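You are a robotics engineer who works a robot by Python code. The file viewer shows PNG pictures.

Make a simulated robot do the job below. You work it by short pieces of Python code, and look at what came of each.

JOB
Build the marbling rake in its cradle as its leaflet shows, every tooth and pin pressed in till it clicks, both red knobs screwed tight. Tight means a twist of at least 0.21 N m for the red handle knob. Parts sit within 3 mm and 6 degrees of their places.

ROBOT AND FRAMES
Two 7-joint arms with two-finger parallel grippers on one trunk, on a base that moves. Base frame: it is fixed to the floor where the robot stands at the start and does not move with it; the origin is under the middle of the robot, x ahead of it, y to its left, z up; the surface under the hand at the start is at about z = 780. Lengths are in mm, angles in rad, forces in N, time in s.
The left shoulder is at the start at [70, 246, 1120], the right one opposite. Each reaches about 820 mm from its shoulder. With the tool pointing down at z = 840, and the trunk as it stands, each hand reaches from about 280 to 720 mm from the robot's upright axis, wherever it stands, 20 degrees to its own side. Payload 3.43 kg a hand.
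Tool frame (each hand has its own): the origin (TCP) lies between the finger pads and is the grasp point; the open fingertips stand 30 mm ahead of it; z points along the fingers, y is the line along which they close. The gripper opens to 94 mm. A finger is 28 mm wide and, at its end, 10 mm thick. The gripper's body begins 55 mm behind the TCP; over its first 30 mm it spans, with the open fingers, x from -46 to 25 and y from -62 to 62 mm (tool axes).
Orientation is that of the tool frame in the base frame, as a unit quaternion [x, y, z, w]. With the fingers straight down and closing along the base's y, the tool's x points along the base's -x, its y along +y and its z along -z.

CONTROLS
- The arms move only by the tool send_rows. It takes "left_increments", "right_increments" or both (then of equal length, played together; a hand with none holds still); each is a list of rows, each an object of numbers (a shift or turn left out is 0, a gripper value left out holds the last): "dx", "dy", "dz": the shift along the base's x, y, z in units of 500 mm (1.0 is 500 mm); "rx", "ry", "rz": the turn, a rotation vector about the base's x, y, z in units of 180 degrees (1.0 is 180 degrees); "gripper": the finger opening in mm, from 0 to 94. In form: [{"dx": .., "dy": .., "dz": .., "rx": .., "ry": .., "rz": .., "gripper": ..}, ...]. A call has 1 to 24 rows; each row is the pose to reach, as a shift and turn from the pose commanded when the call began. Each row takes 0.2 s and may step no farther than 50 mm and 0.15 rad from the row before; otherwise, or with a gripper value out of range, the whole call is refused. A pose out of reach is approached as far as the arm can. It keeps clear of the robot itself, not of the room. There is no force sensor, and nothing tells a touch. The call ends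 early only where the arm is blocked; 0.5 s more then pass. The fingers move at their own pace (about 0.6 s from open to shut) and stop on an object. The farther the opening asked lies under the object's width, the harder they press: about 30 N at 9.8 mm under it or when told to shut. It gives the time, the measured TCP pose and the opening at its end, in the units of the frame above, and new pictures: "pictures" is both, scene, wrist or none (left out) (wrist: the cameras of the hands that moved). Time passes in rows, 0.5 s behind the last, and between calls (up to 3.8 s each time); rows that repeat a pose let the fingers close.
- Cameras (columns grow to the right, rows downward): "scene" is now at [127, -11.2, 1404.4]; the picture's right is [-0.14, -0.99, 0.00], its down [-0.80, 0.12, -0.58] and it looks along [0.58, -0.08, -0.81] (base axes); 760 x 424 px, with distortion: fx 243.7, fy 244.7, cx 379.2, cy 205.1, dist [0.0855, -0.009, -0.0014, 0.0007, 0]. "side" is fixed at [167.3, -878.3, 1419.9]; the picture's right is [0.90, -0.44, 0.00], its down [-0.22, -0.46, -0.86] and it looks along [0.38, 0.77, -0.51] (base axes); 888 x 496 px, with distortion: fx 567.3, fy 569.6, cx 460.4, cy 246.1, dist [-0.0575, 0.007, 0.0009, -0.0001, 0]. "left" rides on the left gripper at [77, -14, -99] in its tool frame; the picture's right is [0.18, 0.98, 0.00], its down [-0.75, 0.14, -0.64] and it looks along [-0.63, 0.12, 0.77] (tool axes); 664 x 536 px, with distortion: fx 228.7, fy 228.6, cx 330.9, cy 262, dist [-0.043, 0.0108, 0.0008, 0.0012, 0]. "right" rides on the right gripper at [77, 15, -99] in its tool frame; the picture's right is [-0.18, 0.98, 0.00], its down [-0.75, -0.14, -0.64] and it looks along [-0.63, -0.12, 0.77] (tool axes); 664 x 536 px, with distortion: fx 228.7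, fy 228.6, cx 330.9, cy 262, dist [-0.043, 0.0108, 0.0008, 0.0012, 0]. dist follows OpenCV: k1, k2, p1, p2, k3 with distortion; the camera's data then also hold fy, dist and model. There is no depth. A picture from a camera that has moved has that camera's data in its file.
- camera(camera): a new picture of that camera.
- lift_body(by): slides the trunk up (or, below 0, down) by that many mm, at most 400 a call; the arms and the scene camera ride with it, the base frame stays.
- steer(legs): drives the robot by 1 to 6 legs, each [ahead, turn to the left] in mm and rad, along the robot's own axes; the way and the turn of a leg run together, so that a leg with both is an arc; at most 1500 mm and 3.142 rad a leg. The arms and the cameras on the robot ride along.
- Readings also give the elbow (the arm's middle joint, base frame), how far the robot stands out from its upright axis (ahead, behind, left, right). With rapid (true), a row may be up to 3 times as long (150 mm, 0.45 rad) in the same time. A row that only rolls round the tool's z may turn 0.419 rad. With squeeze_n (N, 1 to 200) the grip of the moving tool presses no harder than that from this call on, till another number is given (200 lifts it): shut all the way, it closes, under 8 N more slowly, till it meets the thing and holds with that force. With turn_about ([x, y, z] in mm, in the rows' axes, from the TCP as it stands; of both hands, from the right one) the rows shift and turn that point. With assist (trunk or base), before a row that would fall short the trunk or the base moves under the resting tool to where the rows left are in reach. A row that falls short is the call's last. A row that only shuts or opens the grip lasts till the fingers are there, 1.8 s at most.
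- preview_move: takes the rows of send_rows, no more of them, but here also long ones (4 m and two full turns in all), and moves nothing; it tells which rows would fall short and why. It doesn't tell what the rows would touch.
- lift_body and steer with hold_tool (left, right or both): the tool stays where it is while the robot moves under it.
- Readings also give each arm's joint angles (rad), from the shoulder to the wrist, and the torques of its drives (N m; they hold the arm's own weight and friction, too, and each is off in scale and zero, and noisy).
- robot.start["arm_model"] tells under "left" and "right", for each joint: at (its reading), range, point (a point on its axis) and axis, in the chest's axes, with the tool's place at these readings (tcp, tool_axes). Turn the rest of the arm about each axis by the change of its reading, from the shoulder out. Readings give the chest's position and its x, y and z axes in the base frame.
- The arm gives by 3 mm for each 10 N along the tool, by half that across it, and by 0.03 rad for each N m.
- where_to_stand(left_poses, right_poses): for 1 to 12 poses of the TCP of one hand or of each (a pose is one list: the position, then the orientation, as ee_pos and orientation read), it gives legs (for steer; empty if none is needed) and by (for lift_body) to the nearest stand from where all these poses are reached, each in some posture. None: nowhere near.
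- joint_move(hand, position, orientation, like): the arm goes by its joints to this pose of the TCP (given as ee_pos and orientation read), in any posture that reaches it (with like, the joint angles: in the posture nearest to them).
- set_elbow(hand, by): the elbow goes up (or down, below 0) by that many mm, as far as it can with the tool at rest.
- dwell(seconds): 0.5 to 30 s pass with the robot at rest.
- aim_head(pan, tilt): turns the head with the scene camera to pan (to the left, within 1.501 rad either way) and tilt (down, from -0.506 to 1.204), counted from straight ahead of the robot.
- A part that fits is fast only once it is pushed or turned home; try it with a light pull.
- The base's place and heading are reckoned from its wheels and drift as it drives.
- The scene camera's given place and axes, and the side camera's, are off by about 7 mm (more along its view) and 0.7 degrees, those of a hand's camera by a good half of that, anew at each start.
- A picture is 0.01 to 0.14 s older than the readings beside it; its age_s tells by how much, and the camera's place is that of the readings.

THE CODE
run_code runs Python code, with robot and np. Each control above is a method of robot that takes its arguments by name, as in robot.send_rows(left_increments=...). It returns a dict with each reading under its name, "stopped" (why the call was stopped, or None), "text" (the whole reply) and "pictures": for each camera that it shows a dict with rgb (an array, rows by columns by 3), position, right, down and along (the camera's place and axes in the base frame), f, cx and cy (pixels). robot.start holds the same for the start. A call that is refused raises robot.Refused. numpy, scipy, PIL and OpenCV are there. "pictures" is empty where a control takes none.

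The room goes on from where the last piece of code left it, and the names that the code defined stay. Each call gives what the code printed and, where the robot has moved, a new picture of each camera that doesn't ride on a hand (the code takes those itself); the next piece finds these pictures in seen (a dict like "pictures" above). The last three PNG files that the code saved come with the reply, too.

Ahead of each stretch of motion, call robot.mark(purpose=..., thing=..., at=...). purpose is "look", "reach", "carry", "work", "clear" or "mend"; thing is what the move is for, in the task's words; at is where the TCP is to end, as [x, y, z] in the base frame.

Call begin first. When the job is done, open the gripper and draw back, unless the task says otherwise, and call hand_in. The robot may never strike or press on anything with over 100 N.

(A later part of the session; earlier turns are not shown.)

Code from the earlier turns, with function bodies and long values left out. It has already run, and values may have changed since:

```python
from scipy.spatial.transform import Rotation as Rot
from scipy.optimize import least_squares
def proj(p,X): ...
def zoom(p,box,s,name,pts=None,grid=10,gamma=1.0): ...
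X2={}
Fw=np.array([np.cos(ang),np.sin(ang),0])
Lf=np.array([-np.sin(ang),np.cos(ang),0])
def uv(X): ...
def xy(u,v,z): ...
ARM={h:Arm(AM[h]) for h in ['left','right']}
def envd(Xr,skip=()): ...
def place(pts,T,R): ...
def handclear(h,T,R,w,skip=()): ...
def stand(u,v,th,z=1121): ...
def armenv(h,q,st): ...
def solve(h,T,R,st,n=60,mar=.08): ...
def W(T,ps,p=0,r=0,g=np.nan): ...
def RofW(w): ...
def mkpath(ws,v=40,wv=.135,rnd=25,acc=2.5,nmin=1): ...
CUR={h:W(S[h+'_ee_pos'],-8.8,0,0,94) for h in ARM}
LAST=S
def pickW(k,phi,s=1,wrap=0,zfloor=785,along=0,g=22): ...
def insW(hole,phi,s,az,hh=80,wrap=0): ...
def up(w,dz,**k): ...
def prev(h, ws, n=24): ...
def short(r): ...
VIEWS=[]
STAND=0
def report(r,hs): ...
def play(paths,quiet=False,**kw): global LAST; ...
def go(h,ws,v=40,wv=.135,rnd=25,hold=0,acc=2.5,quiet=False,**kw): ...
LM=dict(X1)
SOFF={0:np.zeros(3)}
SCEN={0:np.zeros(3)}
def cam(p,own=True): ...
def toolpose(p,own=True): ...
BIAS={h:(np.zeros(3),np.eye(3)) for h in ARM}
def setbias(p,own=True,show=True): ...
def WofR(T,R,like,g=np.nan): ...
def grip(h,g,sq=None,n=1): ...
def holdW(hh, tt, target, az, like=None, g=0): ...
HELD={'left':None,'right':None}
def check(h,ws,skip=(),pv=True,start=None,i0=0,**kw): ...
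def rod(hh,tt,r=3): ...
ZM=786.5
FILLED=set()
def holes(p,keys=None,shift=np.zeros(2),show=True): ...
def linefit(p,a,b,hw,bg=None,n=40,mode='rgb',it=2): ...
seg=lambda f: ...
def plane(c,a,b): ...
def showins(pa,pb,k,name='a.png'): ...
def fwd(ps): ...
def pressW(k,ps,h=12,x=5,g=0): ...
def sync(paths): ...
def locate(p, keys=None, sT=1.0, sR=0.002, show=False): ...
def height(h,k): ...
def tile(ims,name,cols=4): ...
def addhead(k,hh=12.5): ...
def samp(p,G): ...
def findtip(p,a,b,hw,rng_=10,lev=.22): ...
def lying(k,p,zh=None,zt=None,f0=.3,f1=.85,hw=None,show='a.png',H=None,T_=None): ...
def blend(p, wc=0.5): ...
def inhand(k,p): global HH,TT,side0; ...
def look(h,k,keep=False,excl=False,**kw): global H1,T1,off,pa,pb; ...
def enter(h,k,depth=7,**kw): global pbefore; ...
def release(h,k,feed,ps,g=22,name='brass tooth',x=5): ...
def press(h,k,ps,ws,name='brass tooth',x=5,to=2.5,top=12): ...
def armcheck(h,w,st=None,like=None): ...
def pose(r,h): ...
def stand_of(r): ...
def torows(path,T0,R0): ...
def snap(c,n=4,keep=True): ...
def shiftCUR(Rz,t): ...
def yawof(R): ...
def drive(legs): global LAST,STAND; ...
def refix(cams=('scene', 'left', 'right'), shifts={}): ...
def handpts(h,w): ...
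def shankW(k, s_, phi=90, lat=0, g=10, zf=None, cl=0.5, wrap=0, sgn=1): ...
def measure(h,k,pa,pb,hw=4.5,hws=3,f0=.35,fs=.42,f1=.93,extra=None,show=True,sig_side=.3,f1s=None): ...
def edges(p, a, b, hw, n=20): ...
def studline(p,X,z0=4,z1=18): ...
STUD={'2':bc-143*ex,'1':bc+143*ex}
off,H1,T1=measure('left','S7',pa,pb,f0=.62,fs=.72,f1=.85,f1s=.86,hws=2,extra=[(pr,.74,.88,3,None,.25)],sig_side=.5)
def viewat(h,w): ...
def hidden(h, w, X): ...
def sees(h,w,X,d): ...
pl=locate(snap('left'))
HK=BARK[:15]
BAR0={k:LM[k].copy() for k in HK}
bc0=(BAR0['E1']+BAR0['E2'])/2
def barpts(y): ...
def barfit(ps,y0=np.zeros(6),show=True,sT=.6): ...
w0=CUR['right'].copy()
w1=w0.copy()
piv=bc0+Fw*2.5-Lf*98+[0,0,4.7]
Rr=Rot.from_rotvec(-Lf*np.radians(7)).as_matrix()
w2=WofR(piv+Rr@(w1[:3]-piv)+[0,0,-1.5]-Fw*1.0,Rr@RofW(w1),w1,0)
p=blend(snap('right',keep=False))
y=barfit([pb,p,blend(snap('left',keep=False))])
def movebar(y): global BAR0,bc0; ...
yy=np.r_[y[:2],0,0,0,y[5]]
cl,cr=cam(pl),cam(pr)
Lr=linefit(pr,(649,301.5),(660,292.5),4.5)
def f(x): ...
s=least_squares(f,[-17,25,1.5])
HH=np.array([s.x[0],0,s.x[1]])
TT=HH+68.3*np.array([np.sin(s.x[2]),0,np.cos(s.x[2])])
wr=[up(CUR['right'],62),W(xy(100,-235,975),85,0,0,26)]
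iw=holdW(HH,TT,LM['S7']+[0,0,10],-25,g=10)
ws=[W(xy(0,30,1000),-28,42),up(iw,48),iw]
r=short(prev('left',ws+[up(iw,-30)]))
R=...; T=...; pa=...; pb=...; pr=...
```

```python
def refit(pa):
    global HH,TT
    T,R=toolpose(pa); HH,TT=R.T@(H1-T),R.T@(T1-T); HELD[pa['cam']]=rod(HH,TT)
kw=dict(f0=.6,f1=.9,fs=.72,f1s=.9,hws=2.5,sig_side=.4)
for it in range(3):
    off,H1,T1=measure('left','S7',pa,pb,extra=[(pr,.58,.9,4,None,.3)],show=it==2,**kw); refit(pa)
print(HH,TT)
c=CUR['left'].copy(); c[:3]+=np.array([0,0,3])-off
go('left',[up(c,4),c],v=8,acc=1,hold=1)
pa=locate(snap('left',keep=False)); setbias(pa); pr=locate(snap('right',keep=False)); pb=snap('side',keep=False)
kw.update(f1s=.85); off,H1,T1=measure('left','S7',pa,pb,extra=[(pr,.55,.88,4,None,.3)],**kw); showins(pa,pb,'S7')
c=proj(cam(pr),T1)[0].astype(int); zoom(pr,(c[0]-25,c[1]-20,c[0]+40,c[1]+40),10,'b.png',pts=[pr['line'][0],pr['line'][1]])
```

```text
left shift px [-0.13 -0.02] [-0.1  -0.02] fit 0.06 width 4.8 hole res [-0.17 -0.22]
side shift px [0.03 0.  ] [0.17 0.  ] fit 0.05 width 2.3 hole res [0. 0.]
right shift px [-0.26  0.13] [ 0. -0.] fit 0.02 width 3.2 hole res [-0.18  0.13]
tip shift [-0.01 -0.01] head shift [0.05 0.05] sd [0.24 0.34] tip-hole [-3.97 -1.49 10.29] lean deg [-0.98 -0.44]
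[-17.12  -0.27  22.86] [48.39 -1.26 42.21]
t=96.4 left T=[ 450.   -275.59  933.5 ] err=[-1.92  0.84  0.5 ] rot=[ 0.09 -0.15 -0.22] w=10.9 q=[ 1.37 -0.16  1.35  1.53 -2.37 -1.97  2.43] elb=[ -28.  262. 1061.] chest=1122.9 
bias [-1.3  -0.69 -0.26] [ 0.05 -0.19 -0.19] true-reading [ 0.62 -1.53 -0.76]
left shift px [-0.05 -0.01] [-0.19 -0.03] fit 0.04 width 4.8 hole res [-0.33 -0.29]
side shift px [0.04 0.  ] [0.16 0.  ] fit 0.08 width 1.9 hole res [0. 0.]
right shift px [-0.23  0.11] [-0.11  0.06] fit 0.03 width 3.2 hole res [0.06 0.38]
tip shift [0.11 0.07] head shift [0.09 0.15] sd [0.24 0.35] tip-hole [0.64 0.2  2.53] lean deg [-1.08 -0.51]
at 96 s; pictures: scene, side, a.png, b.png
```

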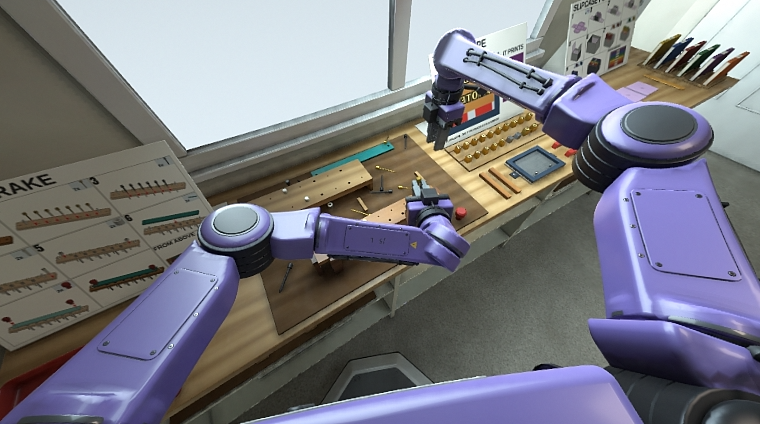

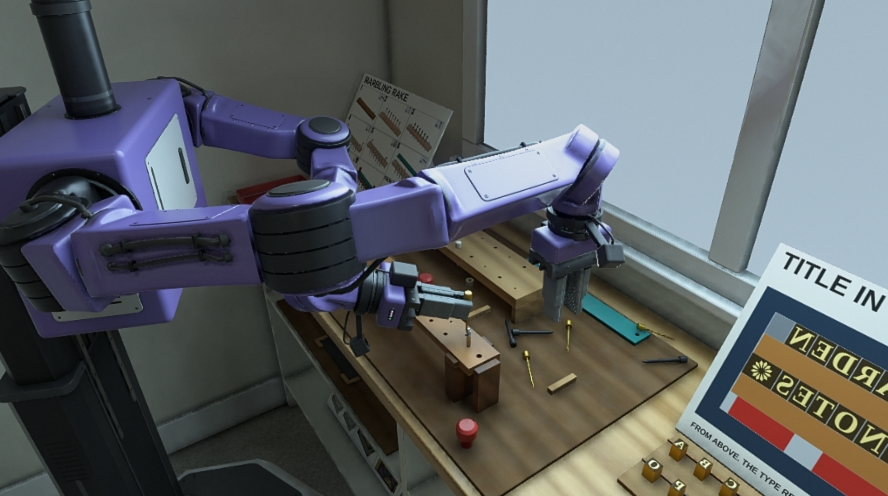

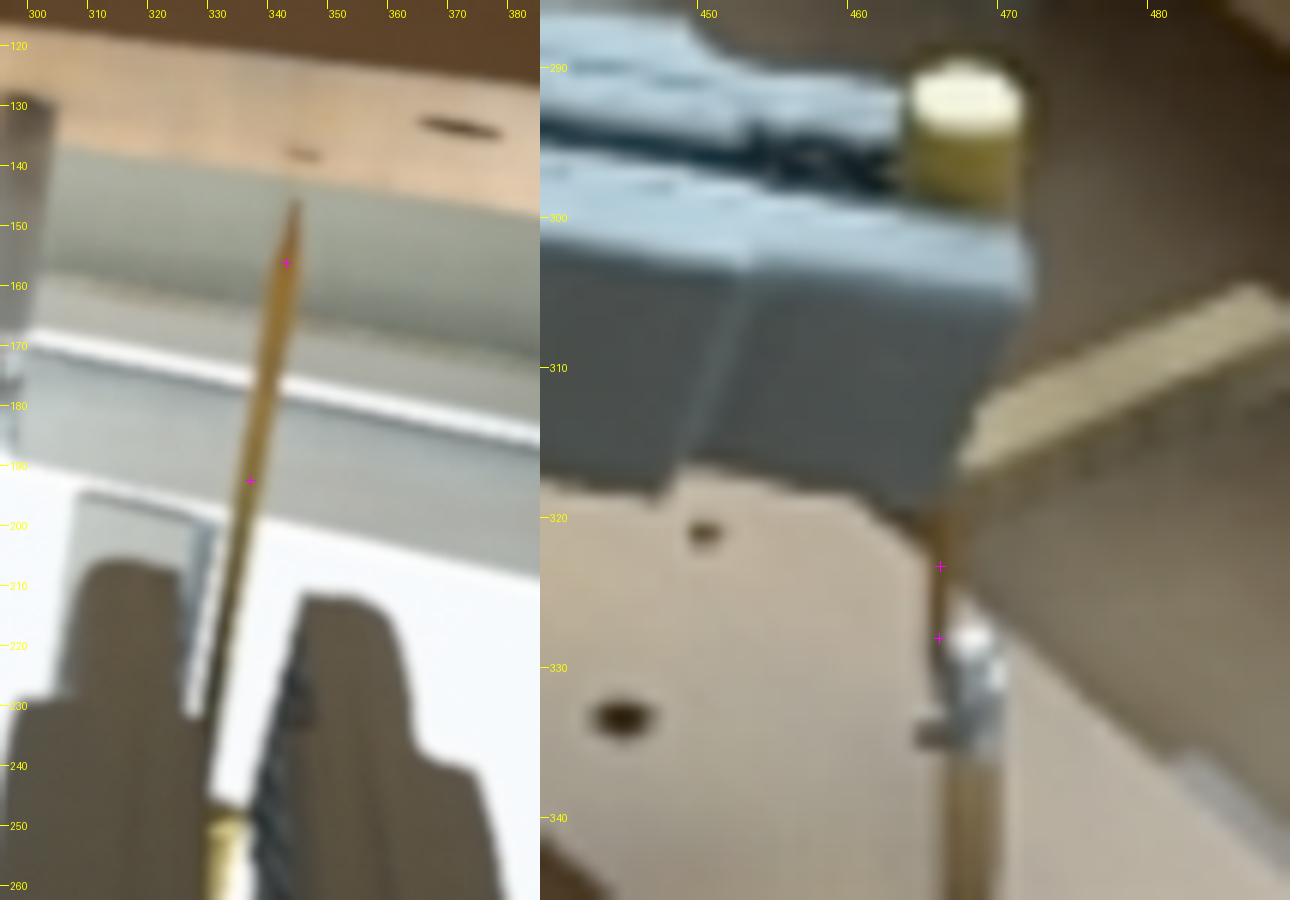

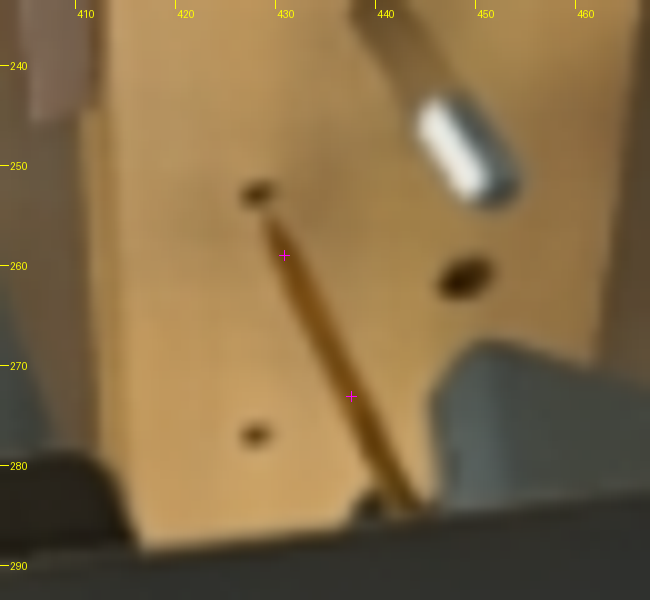

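```python
a=(T1-H1)/np.linalg.norm(T1-H1); c1=CUR['left'].copy(); c1[:2]-=off[:2]*.9; c=c1.copy(); c[:3]+=a*(off[2]+8)
play({'left':np.vstack([[c1],mkpath([c1,c],v=4,acc=1)])})
pa=locate(snap('left',keep=False)); pr=locate(snap('right',keep=False)); pb=snap('side',keep=False)
pa.pop('line',None); showins(pa,pb,'S7')
d=c.copy(); d[:3]+=a*13; print(handclear('left',d[:3],RofW(d),18))
```

```text
t=97.8 left T=[ 449.49 -277.68  923.8 ] err=[-1.65 -0.99  1.33] rot=[ 0.07 -0.31 -0.22] w=10.9 q=[ 1.36 -0.17  1.32  1.51 -2.38 -1.96  2.44] elb=[ -32.  259. 1057.] chest=1122.9 
((np.float64(3.1), 'stud2'), (np.float64(34.6), 'bar'))
at 98 s; pictures: scene, side, a.png
```

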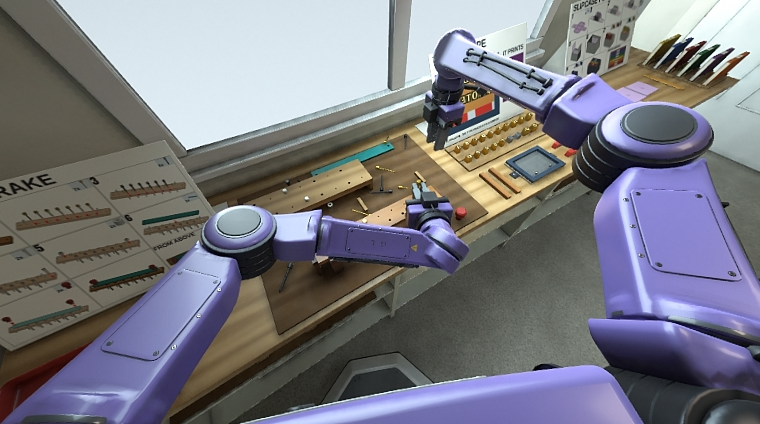

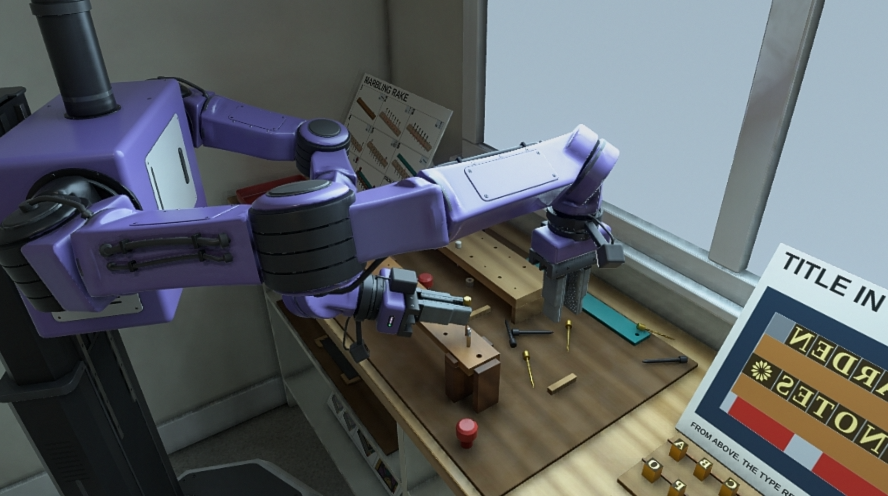

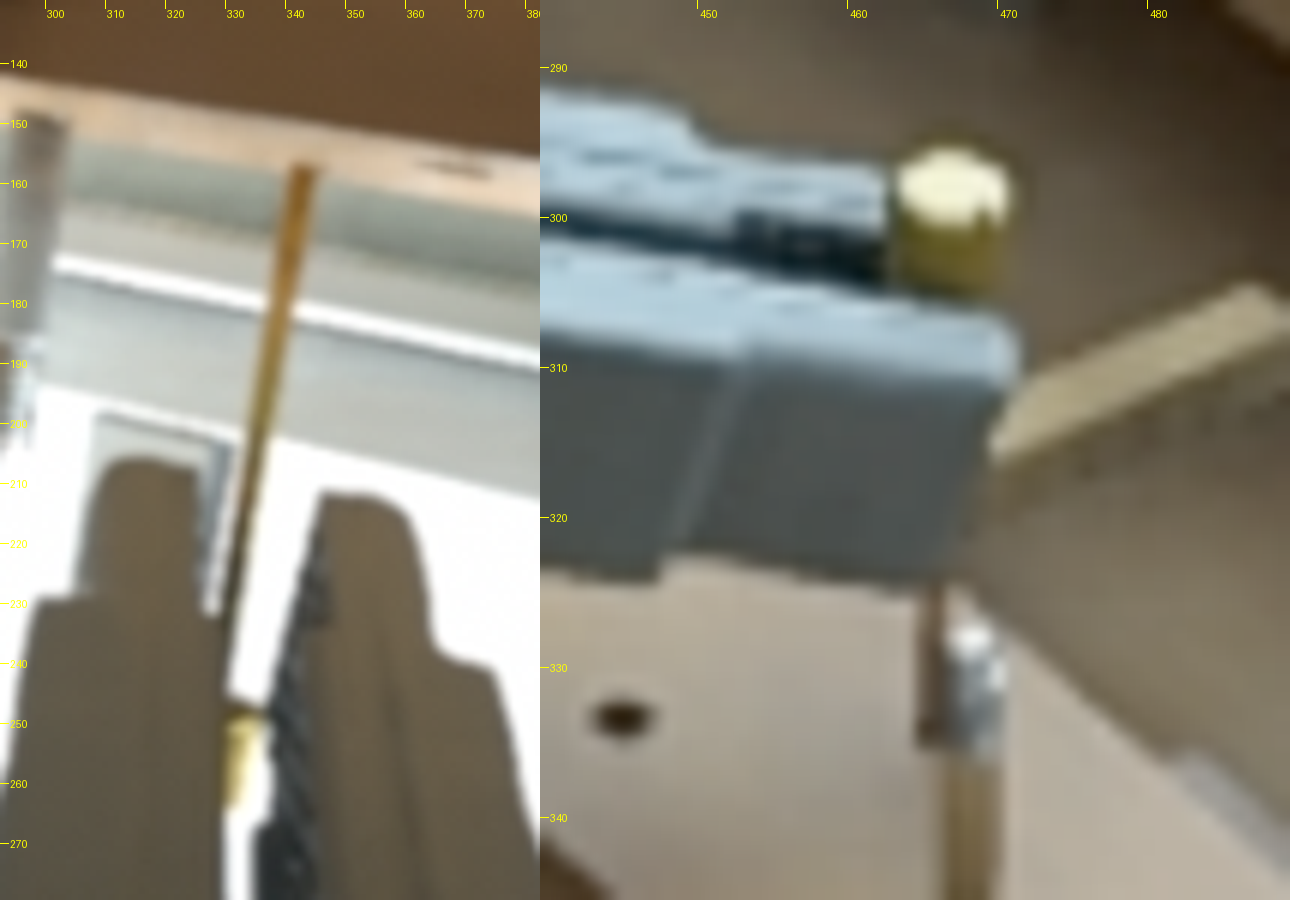

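```python
d=c.copy(); d[:3]+=a*12
go('left',[d],v=6,acc=1.5,quiet=True); grip('left',18); HELD['left']=None; FILLED.add('S7')
pa=snap('left',keep=False); pr=locate(snap('right',keep=False)); pb=snap('side',keep=False)
showins(pa,pb,'S7')
c=proj(cam(pr),LM['S7'])[0].astype(int); zoom(pr,(c[0]-25,c[1]-30,c[0]+55,c[1]+40),10,'b.png')
```

```text
t=99.5 left T=[ 450.6  -276.29  908.8 ] err=[-0.32  0.52 -1.67] rot=[ 0.12 -0.15 -0.06] w=17.7 q=[ 1.35 -0.18  1.3   1.49 -2.4  -1.94  2.46] elb=[ -34.  258. 1054.] chest=1122.9
at 100 s; pictures: scene, side, a.png, b.png
```

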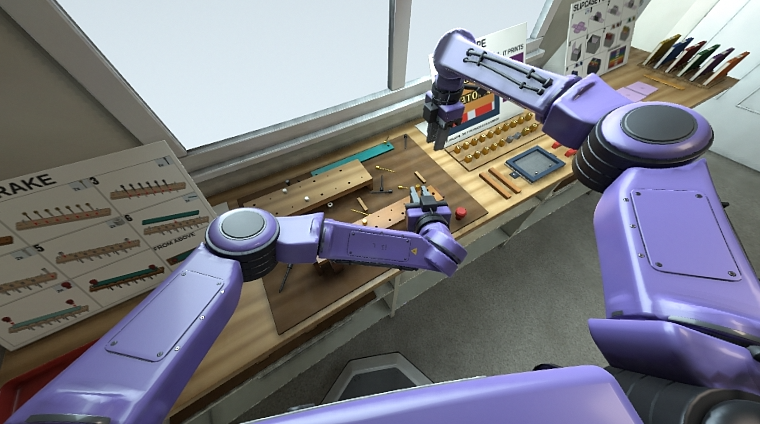

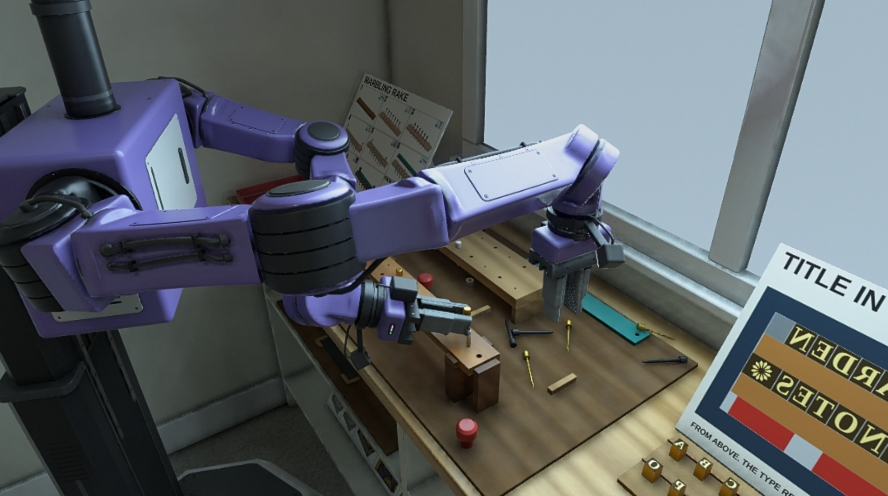

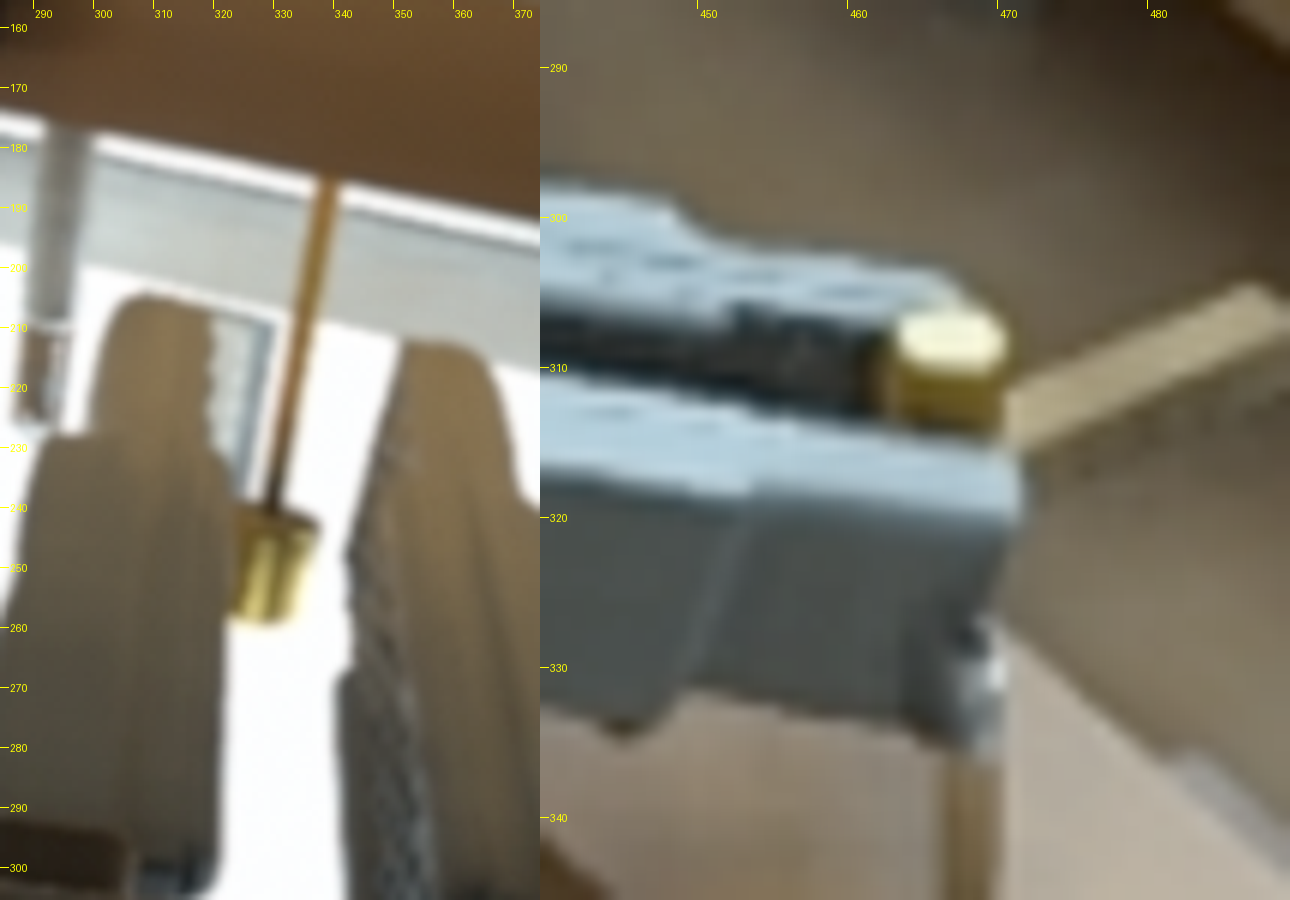

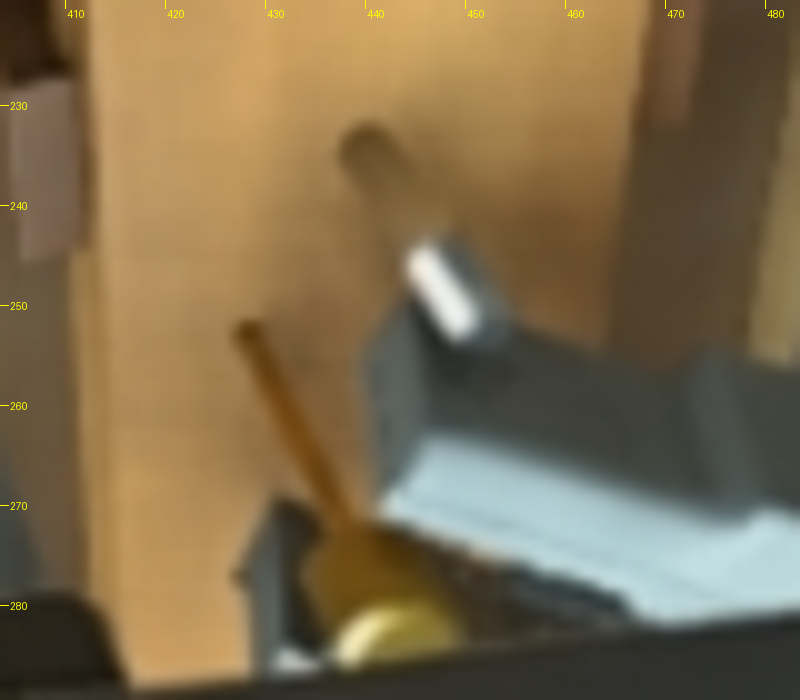

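```python
top=49; w0=CUR['left']; w1=w0.copy(); w1[:3]+=-fwd(w0[3])*19+[0,0,3]
wsL=[w1,up(w1,55),W(xy(-30,50,990),-22,35),W(xy(-10,150,972),-12,0)]
check('left',wsL,i0=1,rnd=6)
pw=pressW('S7',50,top+7); print(handclear('right',pressW('S7',50)[:3],RofW(pw),0))
robot.mark(purpose='clear',thing='brass tooth',at=wsL[-1][:3].tolist())
pl_=mkpath([CUR['left']]+wsL,rnd=6); pr_=mkpath([CUR['right'],up(pw,25),pw],rnd=15); pr_=np.vstack([[CUR['right']]*(len(pl_)-5),pr_]); print(len(pl_),len(pr_))
play({'left':pl_,'right':pr_},squeeze_n=15)
p=locate(snap('right',keep=False),show=True); setbias(p); pl=locate(snap('left',keep=False))
pts=[LM['S7']+[0,0,top],LM['S7']]
c=proj(cam(pl),pts[0])[0].astype(int); i1=zoom(pl,(max(0,c[0]-45),c[1]-55,max(0,c[0]-45)+110,c[1]+45),7,None,pts=proj(cam(pl),pts))
i2=zoom(p,(280,150,390,250),7,None,pts=proj(cam(p),pts)); tile([i1,i2],'a.png')
```

```text
14 rows; fingers 15.3 stud2 @1; body 57.5 bar @1 OK
((np.float64(11.3), 'stud2'), (np.float64(65.1), 'stud2'))
14 17
t=103.4 left T=[407.21 -18.4  972.4 ] err=[-0.96 -0.1   0.4 ] rot=[ 0.11 -0.23 -0.12] w=17.7 q=[ 1.41  0.62  1.85  2.06 -0.79 -2.26  2.4 ] elb=[  33.  473. 1087.] chest=1119.3 
t=103.4 right T=[ 476.39 -281.64  959.3 ] err=[-0.74 -0.28  1.88] rot=[-0.07  0.36  0.01] w=0.2 q=[ 2.01  0.65  1.09  1.66 -0.74 -1.63  0.12] elb=[-281. -255. 1212.] chest=1119.3 
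{'S4': [0.1, -0.0], 'S5': [0.3, 0.0], 'S6': [0.5, 0.3], 'L2': [0.0, -0.2], 'L3': [-0.1, -0.1], 'L4': [0.1, 0.1], 'L5': [0.2, 0.4], 'L6': [0.4, 0.7], 'E2': [0.9, 0.8]}
bias [-0.38 -0.49  2.65] [-0.04  0.36  0.01] true-reading [ 0.35 -0.21  0.76]
at 103 s; pictures: scene, side, a.png
```

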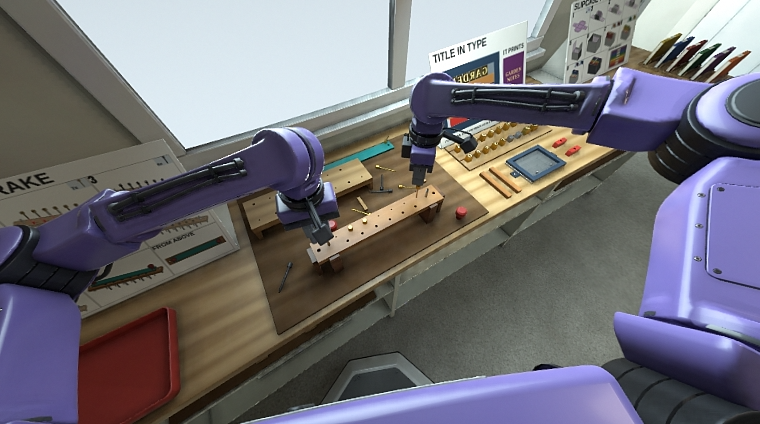

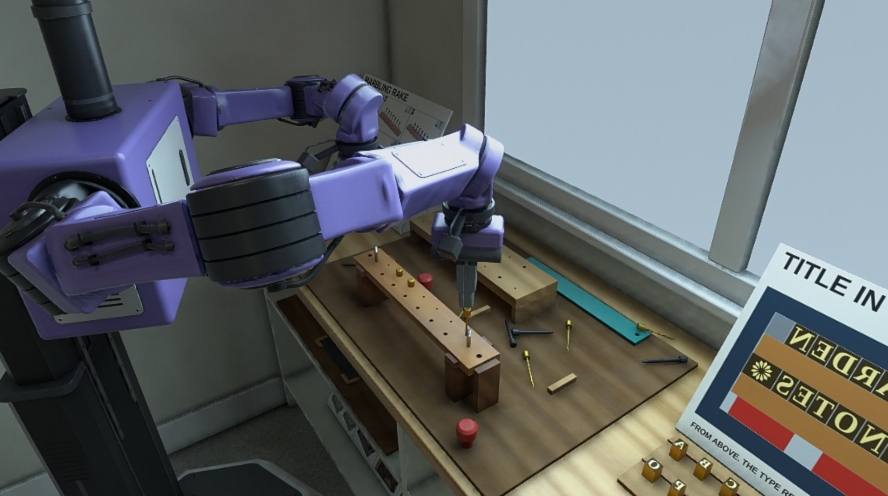

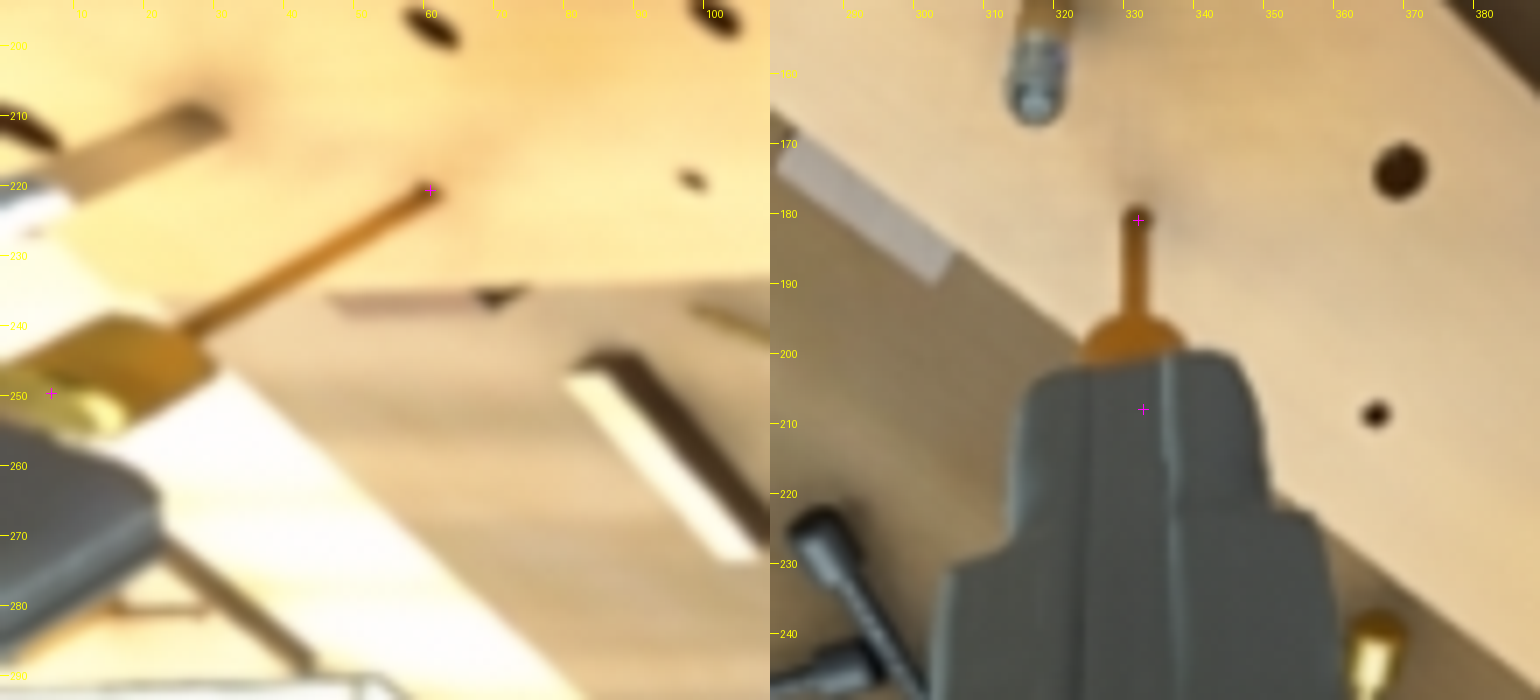

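```python
def press(h,k,ps,ws,name='brass tooth',x=5,to=1.7,top=12):
    robot.mark(purpose='work',thing=name+': press in till it clicks',at=pressW(k,ps,top,x)[:3].tolist())
    if ws:
        go(h,ws,rnd=15,quiet=True)
        p=locate(snap(h,keep=False),HK); setbias(p)
    b=BIAS[h][0]; a=pressW(k,ps,top+4,x); a[:3]-=b; e=pressW(k,ps,top-12+to,x); e[:3]-=b
    p=np.vstack([mkpath([CUR[h],a],v=14,acc=1.5),mkpath([a,e],v=4.5,acc=.5)]); play({h:np.vstack([p,p[-1:]])},quiet=True)
    p=height(h,k); addhead(k); return p
p=press('right','S7',50,None)
pl=locate(snap('left',keep=False)); pts=[LM['S7']+[0,0,12],LM['S7']]
c=proj(cam(pl),pts[0])[0].astype(int); i1=zoom(pl,(max(0,c[0]-45),c[1]-55,max(0,c[0]-45)+110,c[1]+45),7,None,pts=proj(cam(pl),pts))
i2=zoom(p,(280,150,390,250),7,None,pts=proj(cam(p),pts)); tile([i1,i2],'a.png')
# which heading suits the right arm's teeth?
for k in ['G4','G5','G6','G7','K2','K3','K4']:
    for e in 'ht': X2[k+e]=LM[k+e].copy()
    print(k,uv(X2[k+'h']).round(),uv(X2[k+'t']).round())
cc=uv(stand_of(LAST)[0])
def best(h,w,st):
    q,d=solve(h,w[:3],RofW(w),st,40); return f'{d.max():.0f}/{q[:,3].mean():.1f}' if len(q) else '-'
for th in (0,10,20,28):
  for zc in (1120,1200):
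    st=stand(cc[0],cc[1],th,zc)
    print(th,zc,'pick',[(k,best('right',pickW(k,phi,1,0,ZM+(9 if k=='G7' else 0)),st)) for k,phi in [('G5',62),('G6',72),('G7',45),('G4',97),('K4',105)]],
      'ins',[(k,phi,az,best('right',insW(LM[k],phi,1,az,50),st)) for k,phi,az in [('S6',58,35),('S5',68,35),('S4',68,45),('S1',93,45),('L6',100,20)]])
```

```text
cmd tip -0.95  seen tip 12.07  reading 12.1 n=6 tq [4.95, -2.83, 0.3, 0.63, 0.43, 0.5, 0.12]
G4 [ 73. -11. 796.] [128.  29. 786.]
G5 [ 122. -147.  794.] [  88. -205.  787.]
G6 [ 237. -128.  795.] [ 192. -175.  787.]
G7 [ 328. -213.  803.] [ 375. -255.  780.]
K2 [ 123. -110.  795.] [156. -51. 790.]
K3 [145. -90. 794.] [ 203. -124.  790.]
K4 [ 328. -304.  793.] [ 272. -265.  790.]
0 1120 pick [('G5', '90/1.3'), ('G6', '-'), ('G7', '74/0.9'), ('G4', '92/1.7'), ('K4', '-')] ins [('S6', 58, 35, '139/2.4'), ('S5', 68, 35, '-'), ('S4', 68, 45, '107/2.4'), ('S1', 93, 45, '65/2.4'), ('L6', 100, 20, '87/2.3')]
0 1200 pick [('G5', '90/1.2'), ('G6', '-'), ('G7', '74/0.5'), ('G4', '92/1.6'), ('K4', '-')] ins [('S6', 58, 35, '139/2.3'), ('S5', 68, 35, '122/2.3'), ('S4', 68, 45, '107/2.3'), ('S1', 93, 45, '65/2.1'), ('L6', 100, 20, '87/2.0')]
10 1120 pick [('G5', '90/1.5'), ('G6', '48/0.8'), ('G7', '74/1.2'), ('G4', '92/1.9'), ('K4', '-')] ins [('S6', 58, 35, '-'), ('S5', 68, 35, '-'), ('S4', 68, 45, '-'), ('S1', 93, 45, '-'), ('L6', 100, 20, '87/2.3')]
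10 1200 pick [('G5', '90/1.4'), ('G6', '48/0.5'), ('G7', '74/0.9'), ('G4', '92/1.8'), ('K4', '-')] ins [('S6', 58, 35, '139/2.3'), ('S5', 68, 35, '122/2.4'), ('S4', 68, 45, '107/2.3'), ('S1', 93, 45, '65/2.2'), ('L6', 100, 20, '87/2.1')]
20 1120 pick [('G5', '90/1.7'), ('G6', '48/1.1'), ('G7', '74/1.3'), ('G4', '92/2.1'), ('K4', '-')] ins [('S6', 58, 35, '-'), ('S5', 68, 35, '-'), ('S4', 68, 45, '-'), ('S1', 93, 45, '-'), ('L6', 100, 20, '87/2.3')]
20 1200 pick [('G5', '90/1.6'), ('G6', '48/0.9'), ('G7', '74/1.2'), ('G4', '92/1.9'), ('K4', '-')] ins [('S6', 58, 35, '139/2.4'), ('S5', 68, 35, '122/2.4'), ('S4', 68, 45, '107/2.4'), ('S1', 93, 45, '65/2.3'), ('L6', 100, 20, '86/2.0')]
28 1120 pick [('G5', '90/1.8'), ('G6', '48/1.2'), ('G7', '74/1.4'), ('G4', '92/2.1'), ('K4', '41/0.5')] ins [('S6', 58, 35, '-'), ('S5', 68, 35, '-'), ('S4', 68, 45, '-'), ('S1', 93, 45, '-'), ('L6', 100, 20, '87/2.2')]
28 1200 pick [('G5', '90/1.6'), ('G6', '48/1.1'), ('G7', '74/1.3'), ('G4', '92/2.0'), ('K4', '-')] ins [('S6', 58, 35, '139/2.3'), ('S5', 68, 35, '122/2.4'), ('S4', 68, 45, '107/2.4'), ('S1', 93, 45, '65/2.3'), ('L6', 100, 20, '87/2.0')]
at 105 s; pictures: scene, side, a.png
```

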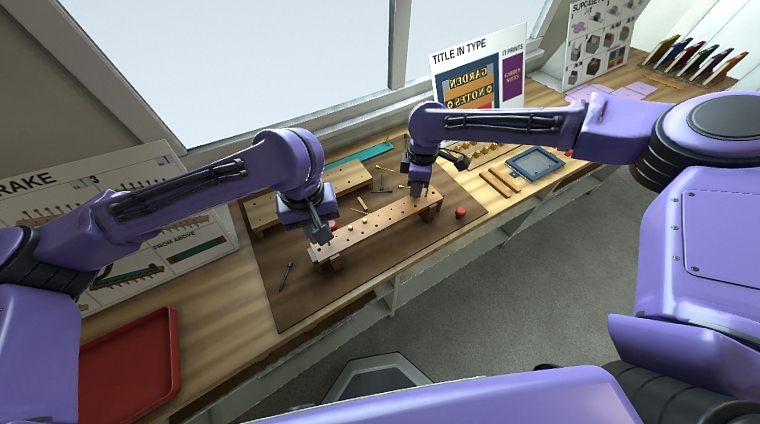

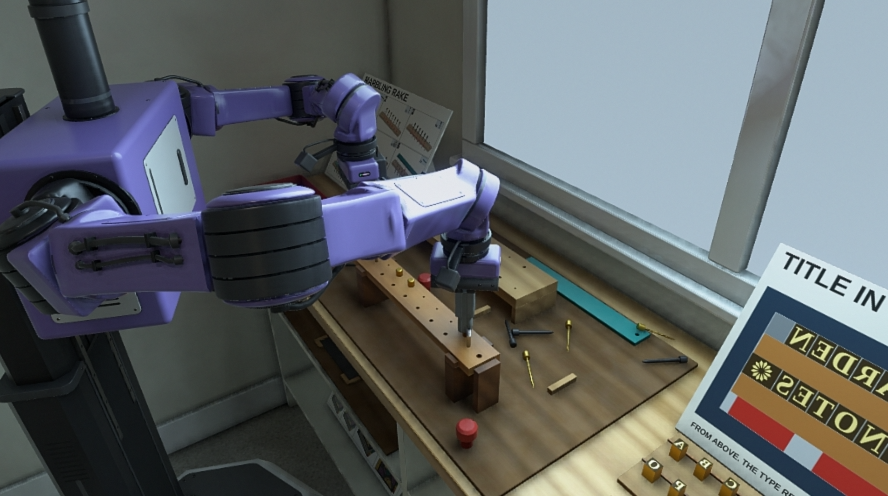

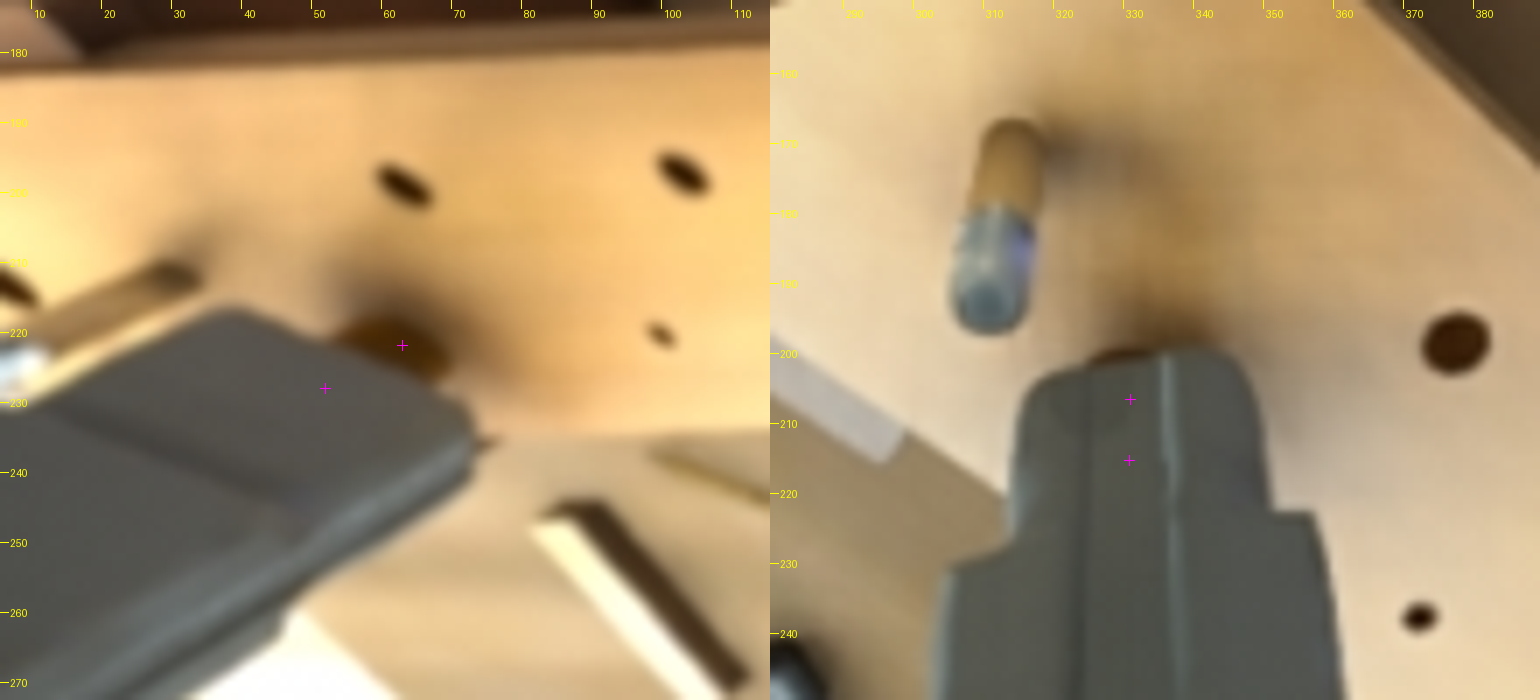

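```python
def resync(hs):
    for h in hs:
        T,R=pose(LAST,h); w=WofR(T,R,CUR[h],CUR[h][6]); print(h,'moved',w[:6]-CUR[h][:6]); CUR[h]=w
def lift(by,hold=None):
    global LAST
    z0=LAST['chest position'][2]; LAST=robot.lift_body(by=by,**({'hold_tool':hold} if hold else {})); print(LAST['stopped'],'chest',z0,'->',LAST['chest position'][2])
    for h in ARM:
        if hold not in (h,'both'): CUR[h][2]+=by
    report(LAST,ARM)
def drivehold(legs,hold):
    global LAST,STAND
    keep={h:CUR[h].copy() for h in ARM if hold in (h,'both')}
    s0=stand_of(LAST); r=robot.steer(legs=legs,hold_tool=hold); LAST=r; s1=stand_of(r)
    Rz=Rot.from_euler('z',yawof(s1[1])-yawof(s0[1])).as_matrix(); t=s1[0]-Rz@s0[0]; t[2]=0
    shiftCUR(Rz,t); CUR.update(keep); STAND+=1; SOFF[STAND]=np.zeros(3); SCEN[STAND]=s1[0]*[1,1,0]
    print(r['stopped'],r['robot x, y, heading'],'centre',uv(s1[0]),'heading',np.degrees(yawof(s1[1]))-8.8); report(r,ARM)
robot.mark(purpose='reach',thing='brass tooth',at=pickW('G5',62,1,0,ZM)[:3].tolist())
lift(80,'left')
drivehold([[0,np.radians(36)]],'both')
refix()
```

```text
None chest 1119.4 -> 1196.9
t=107.2 left T=[406.91 -19.7  972.  ] err=[-1.26 -1.4   0.  ] rot=[-0.01 -0.23 -0.01] w=17.7 q=[ 1.17  0.62  1.86  2.06 -1.07 -2.2   2.31] elb=[  18.  480. 1108.] chest=1196.9 
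t=107.2 right T=[ 476.99 -278.94  982.3 ] err=[-0.52  1.93  1.83] rot=[ 0.2   0.11 -0.09] w=0.2 q=[ 1.89  0.66  1.09  1.66 -0.89 -1.51  0.1 ] elb=[-272. -256. 1260.] chest=1196.9 
None [-3.0, 0.2, 0.384] centre [-409.8   230.62 1200.2 ] heading 12.91782331058069
t=113.3 left T=[406.89 -27.5  971.4 ] err=[-1.28 -9.2  -0.6 ] rot=[ 0.11 -0.   -1.5 ] w=17.7 q=[ 1.18 -0.23  1.79  1.4  -1.2  -2.25  1.88] elb=[-125.  454. 1100.] chest=1200.2 
t=113.3 right T=[ 468.97 -290.62  981.6 ] err=[-8.54 -9.76  1.13] rot=[ 0.31 -0.09 -1.02] w=0.2 q=[ 2.14  1.97  1.02  2.24 -1.04 -2.07  0.4 ] elb=[-290. -281. 1140.] chest=1200.2 
{'S4': [0.0, -0.2], 'S5': [-0.0, -0.1], 'S6': [0.1, -0.1], 'L2': [-0.0, -0.0], 'L3': [0.1, 0.1], 'L4': [-0.1, -0.2], 'L5': [0.0, -0.0], 'L6': [0.1, -0.1], 'E1': [0.0, 0.0], 'E2': [0.3, -0.1], 'F8': [0.3, 0.1]}
{'S4': [0.5, 0.0], 'S5': [0.7, 0.1], 'S6': [0.9, 0.0], 'L1': [0.0, 0.0], 'L2': [0.3, -0.0], 'L3': [0.4, 0.0], 'L4': [0.6, 0.2], 'L5': [0.9, 0.2], 'L6': [1.1, 0.3], 'E1': [-0.2, 0.1], 'F1': [-0.6, -0.3]}
{'S4': [0.9, -0.4], 'S5': [0.9, -0.4], 'S6': [0.9, -0.3], 'L1': [0.7, -0.4], 'L2': [1.1, -0.5], 'L3': [1.0, -0.5], 'L4': [1.0, -0.4], 'L5': [1.0, -0.4], 'L6': [1.0, -0.2], 'E2': [1.1, -0.5]}
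stand correction [-0.56 -0.7 ] 0.6955032782539934
at 113 s; pictures: scene, side
```

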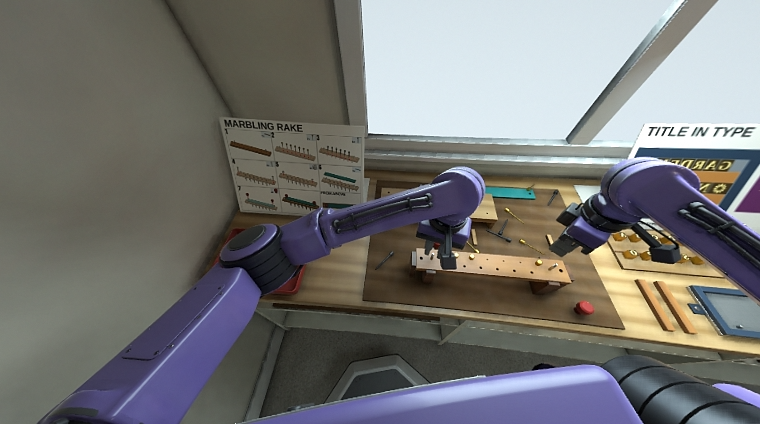

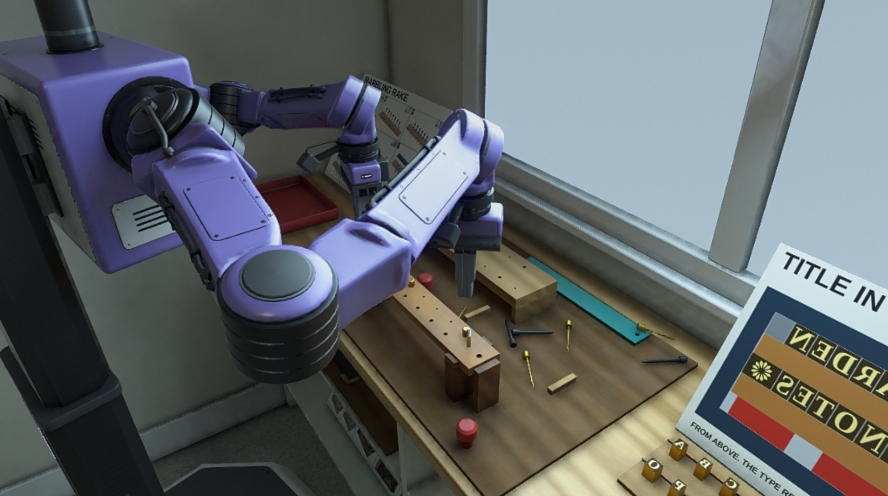

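```python
resync(ARM); CUR['left'][:3]-=[-1,-.6,-.3]; CUR['right'][:3]-=[-.3,0,1.8]
def simarm(h,p):
    st=stand_of(LAST); q=np.array(LAST[h+'_joint angles'])[None]; out=[];Q_=[]
    for w in p:
        q,ok=ARM[h].ik(st[1].T@(w[:3]-st[0]),st[1].T@RofW(w),q,it=15,mar=.03); out.append(armenv(h,q,st)[0]); Q_.append(q[0])
    return min(out),Q_[-1],ok[0]
def check(h,ws,skip=(),pv=True,start=None,i0=0,more=(),**kw):
    p0=mkpath([CUR[h] if start is None else start]+list(ws),**kw); p=p0[i0:]
    c=[handclear(h,w[:3],RofW(w),max(w[6],11) if HELD[h] is not None else w[6],skip) for w in p]
    f=min(range(len(p)),key=lambda i:c[i][0][0]); b=min(range(len(p)),key=lambda i:c[i][1][0])
    s=f'{len(p0)} rows; fingers {c[f][0][0]} {c[f][0][1]} @{f+i0}; body {c[b][1][0]} {c[b][1][1]} @{b+i0}'
    if HELD[h] is not None:
        e=[envd(place(HELD[h],w[:3],RofW(w)),skip) for w in p0]; s+=' held '+str([int(x[0]) for x in e])
    if start is None: a,q,ok=simarm(h,p0); s+=f' arm {a:.0f} q {q} {ok}'
    r=short(prev(h,list(ws)+list(more))) if pv else 'OK'
    print(s,r); return r=='OK'
pk=pickW('G5',62,1,0,ZM,along=1,g=24); ws=[up(pk,130,p=-15),up(pk,70),up(pk,35)]
iw=insW(LM['S6'],58,1,35)
ok=check('right',ws,more=[pk,up(pk,130),up(iw,35),iw,up(iw,-35)])
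if ok:
    go('right',ws); pa=snap('right'); locate(pa,show=True); setbias(pa); 
    i1=lying('G5',pa,show='a.png'); zoom(pa,(0,0,664,330),2.6,'b.png',grid=20,pts=proj(cam(pa),[LM[k] for k in LM]))
```

```text
left moved [-1.17 -9.22 -0.6  -1.5  -0.    0.11]
right moved [-8.42 -9.86  1.13 -1.02  0.31  0.09]
8 rows; fingers 43.6 stud2 @1; body 42.7 rack @7 arm 125 q [ 1.81  1.07  0.72  1.53 -1.11 -1.67  0.13] True OK
t=115.6 right T=[ 587.12 -286.65  857.2 ] err=[1.58 0.31 2.14] rot=[-0.07  0.13 -0.2 ] w=24.2 q=[ 1.79  1.08  0.76  1.53 -1.11 -1.7   0.15] elb=[ -78. -197. 1212.] chest=1200.2 
{'S6': [-0.4, 4.5], 'T2': [-0.4, 0.3]}
bias [1.58 0.31 2.14] [-0.07  0.13 -0.2 ] true-reading [-0.  0.  0.]
G5 head moved [1.58 0.37] tip [-0.6   0.05] fit 0.15 width 3.3
at 116 s; pictures: scene, side, a.png, b.png
```

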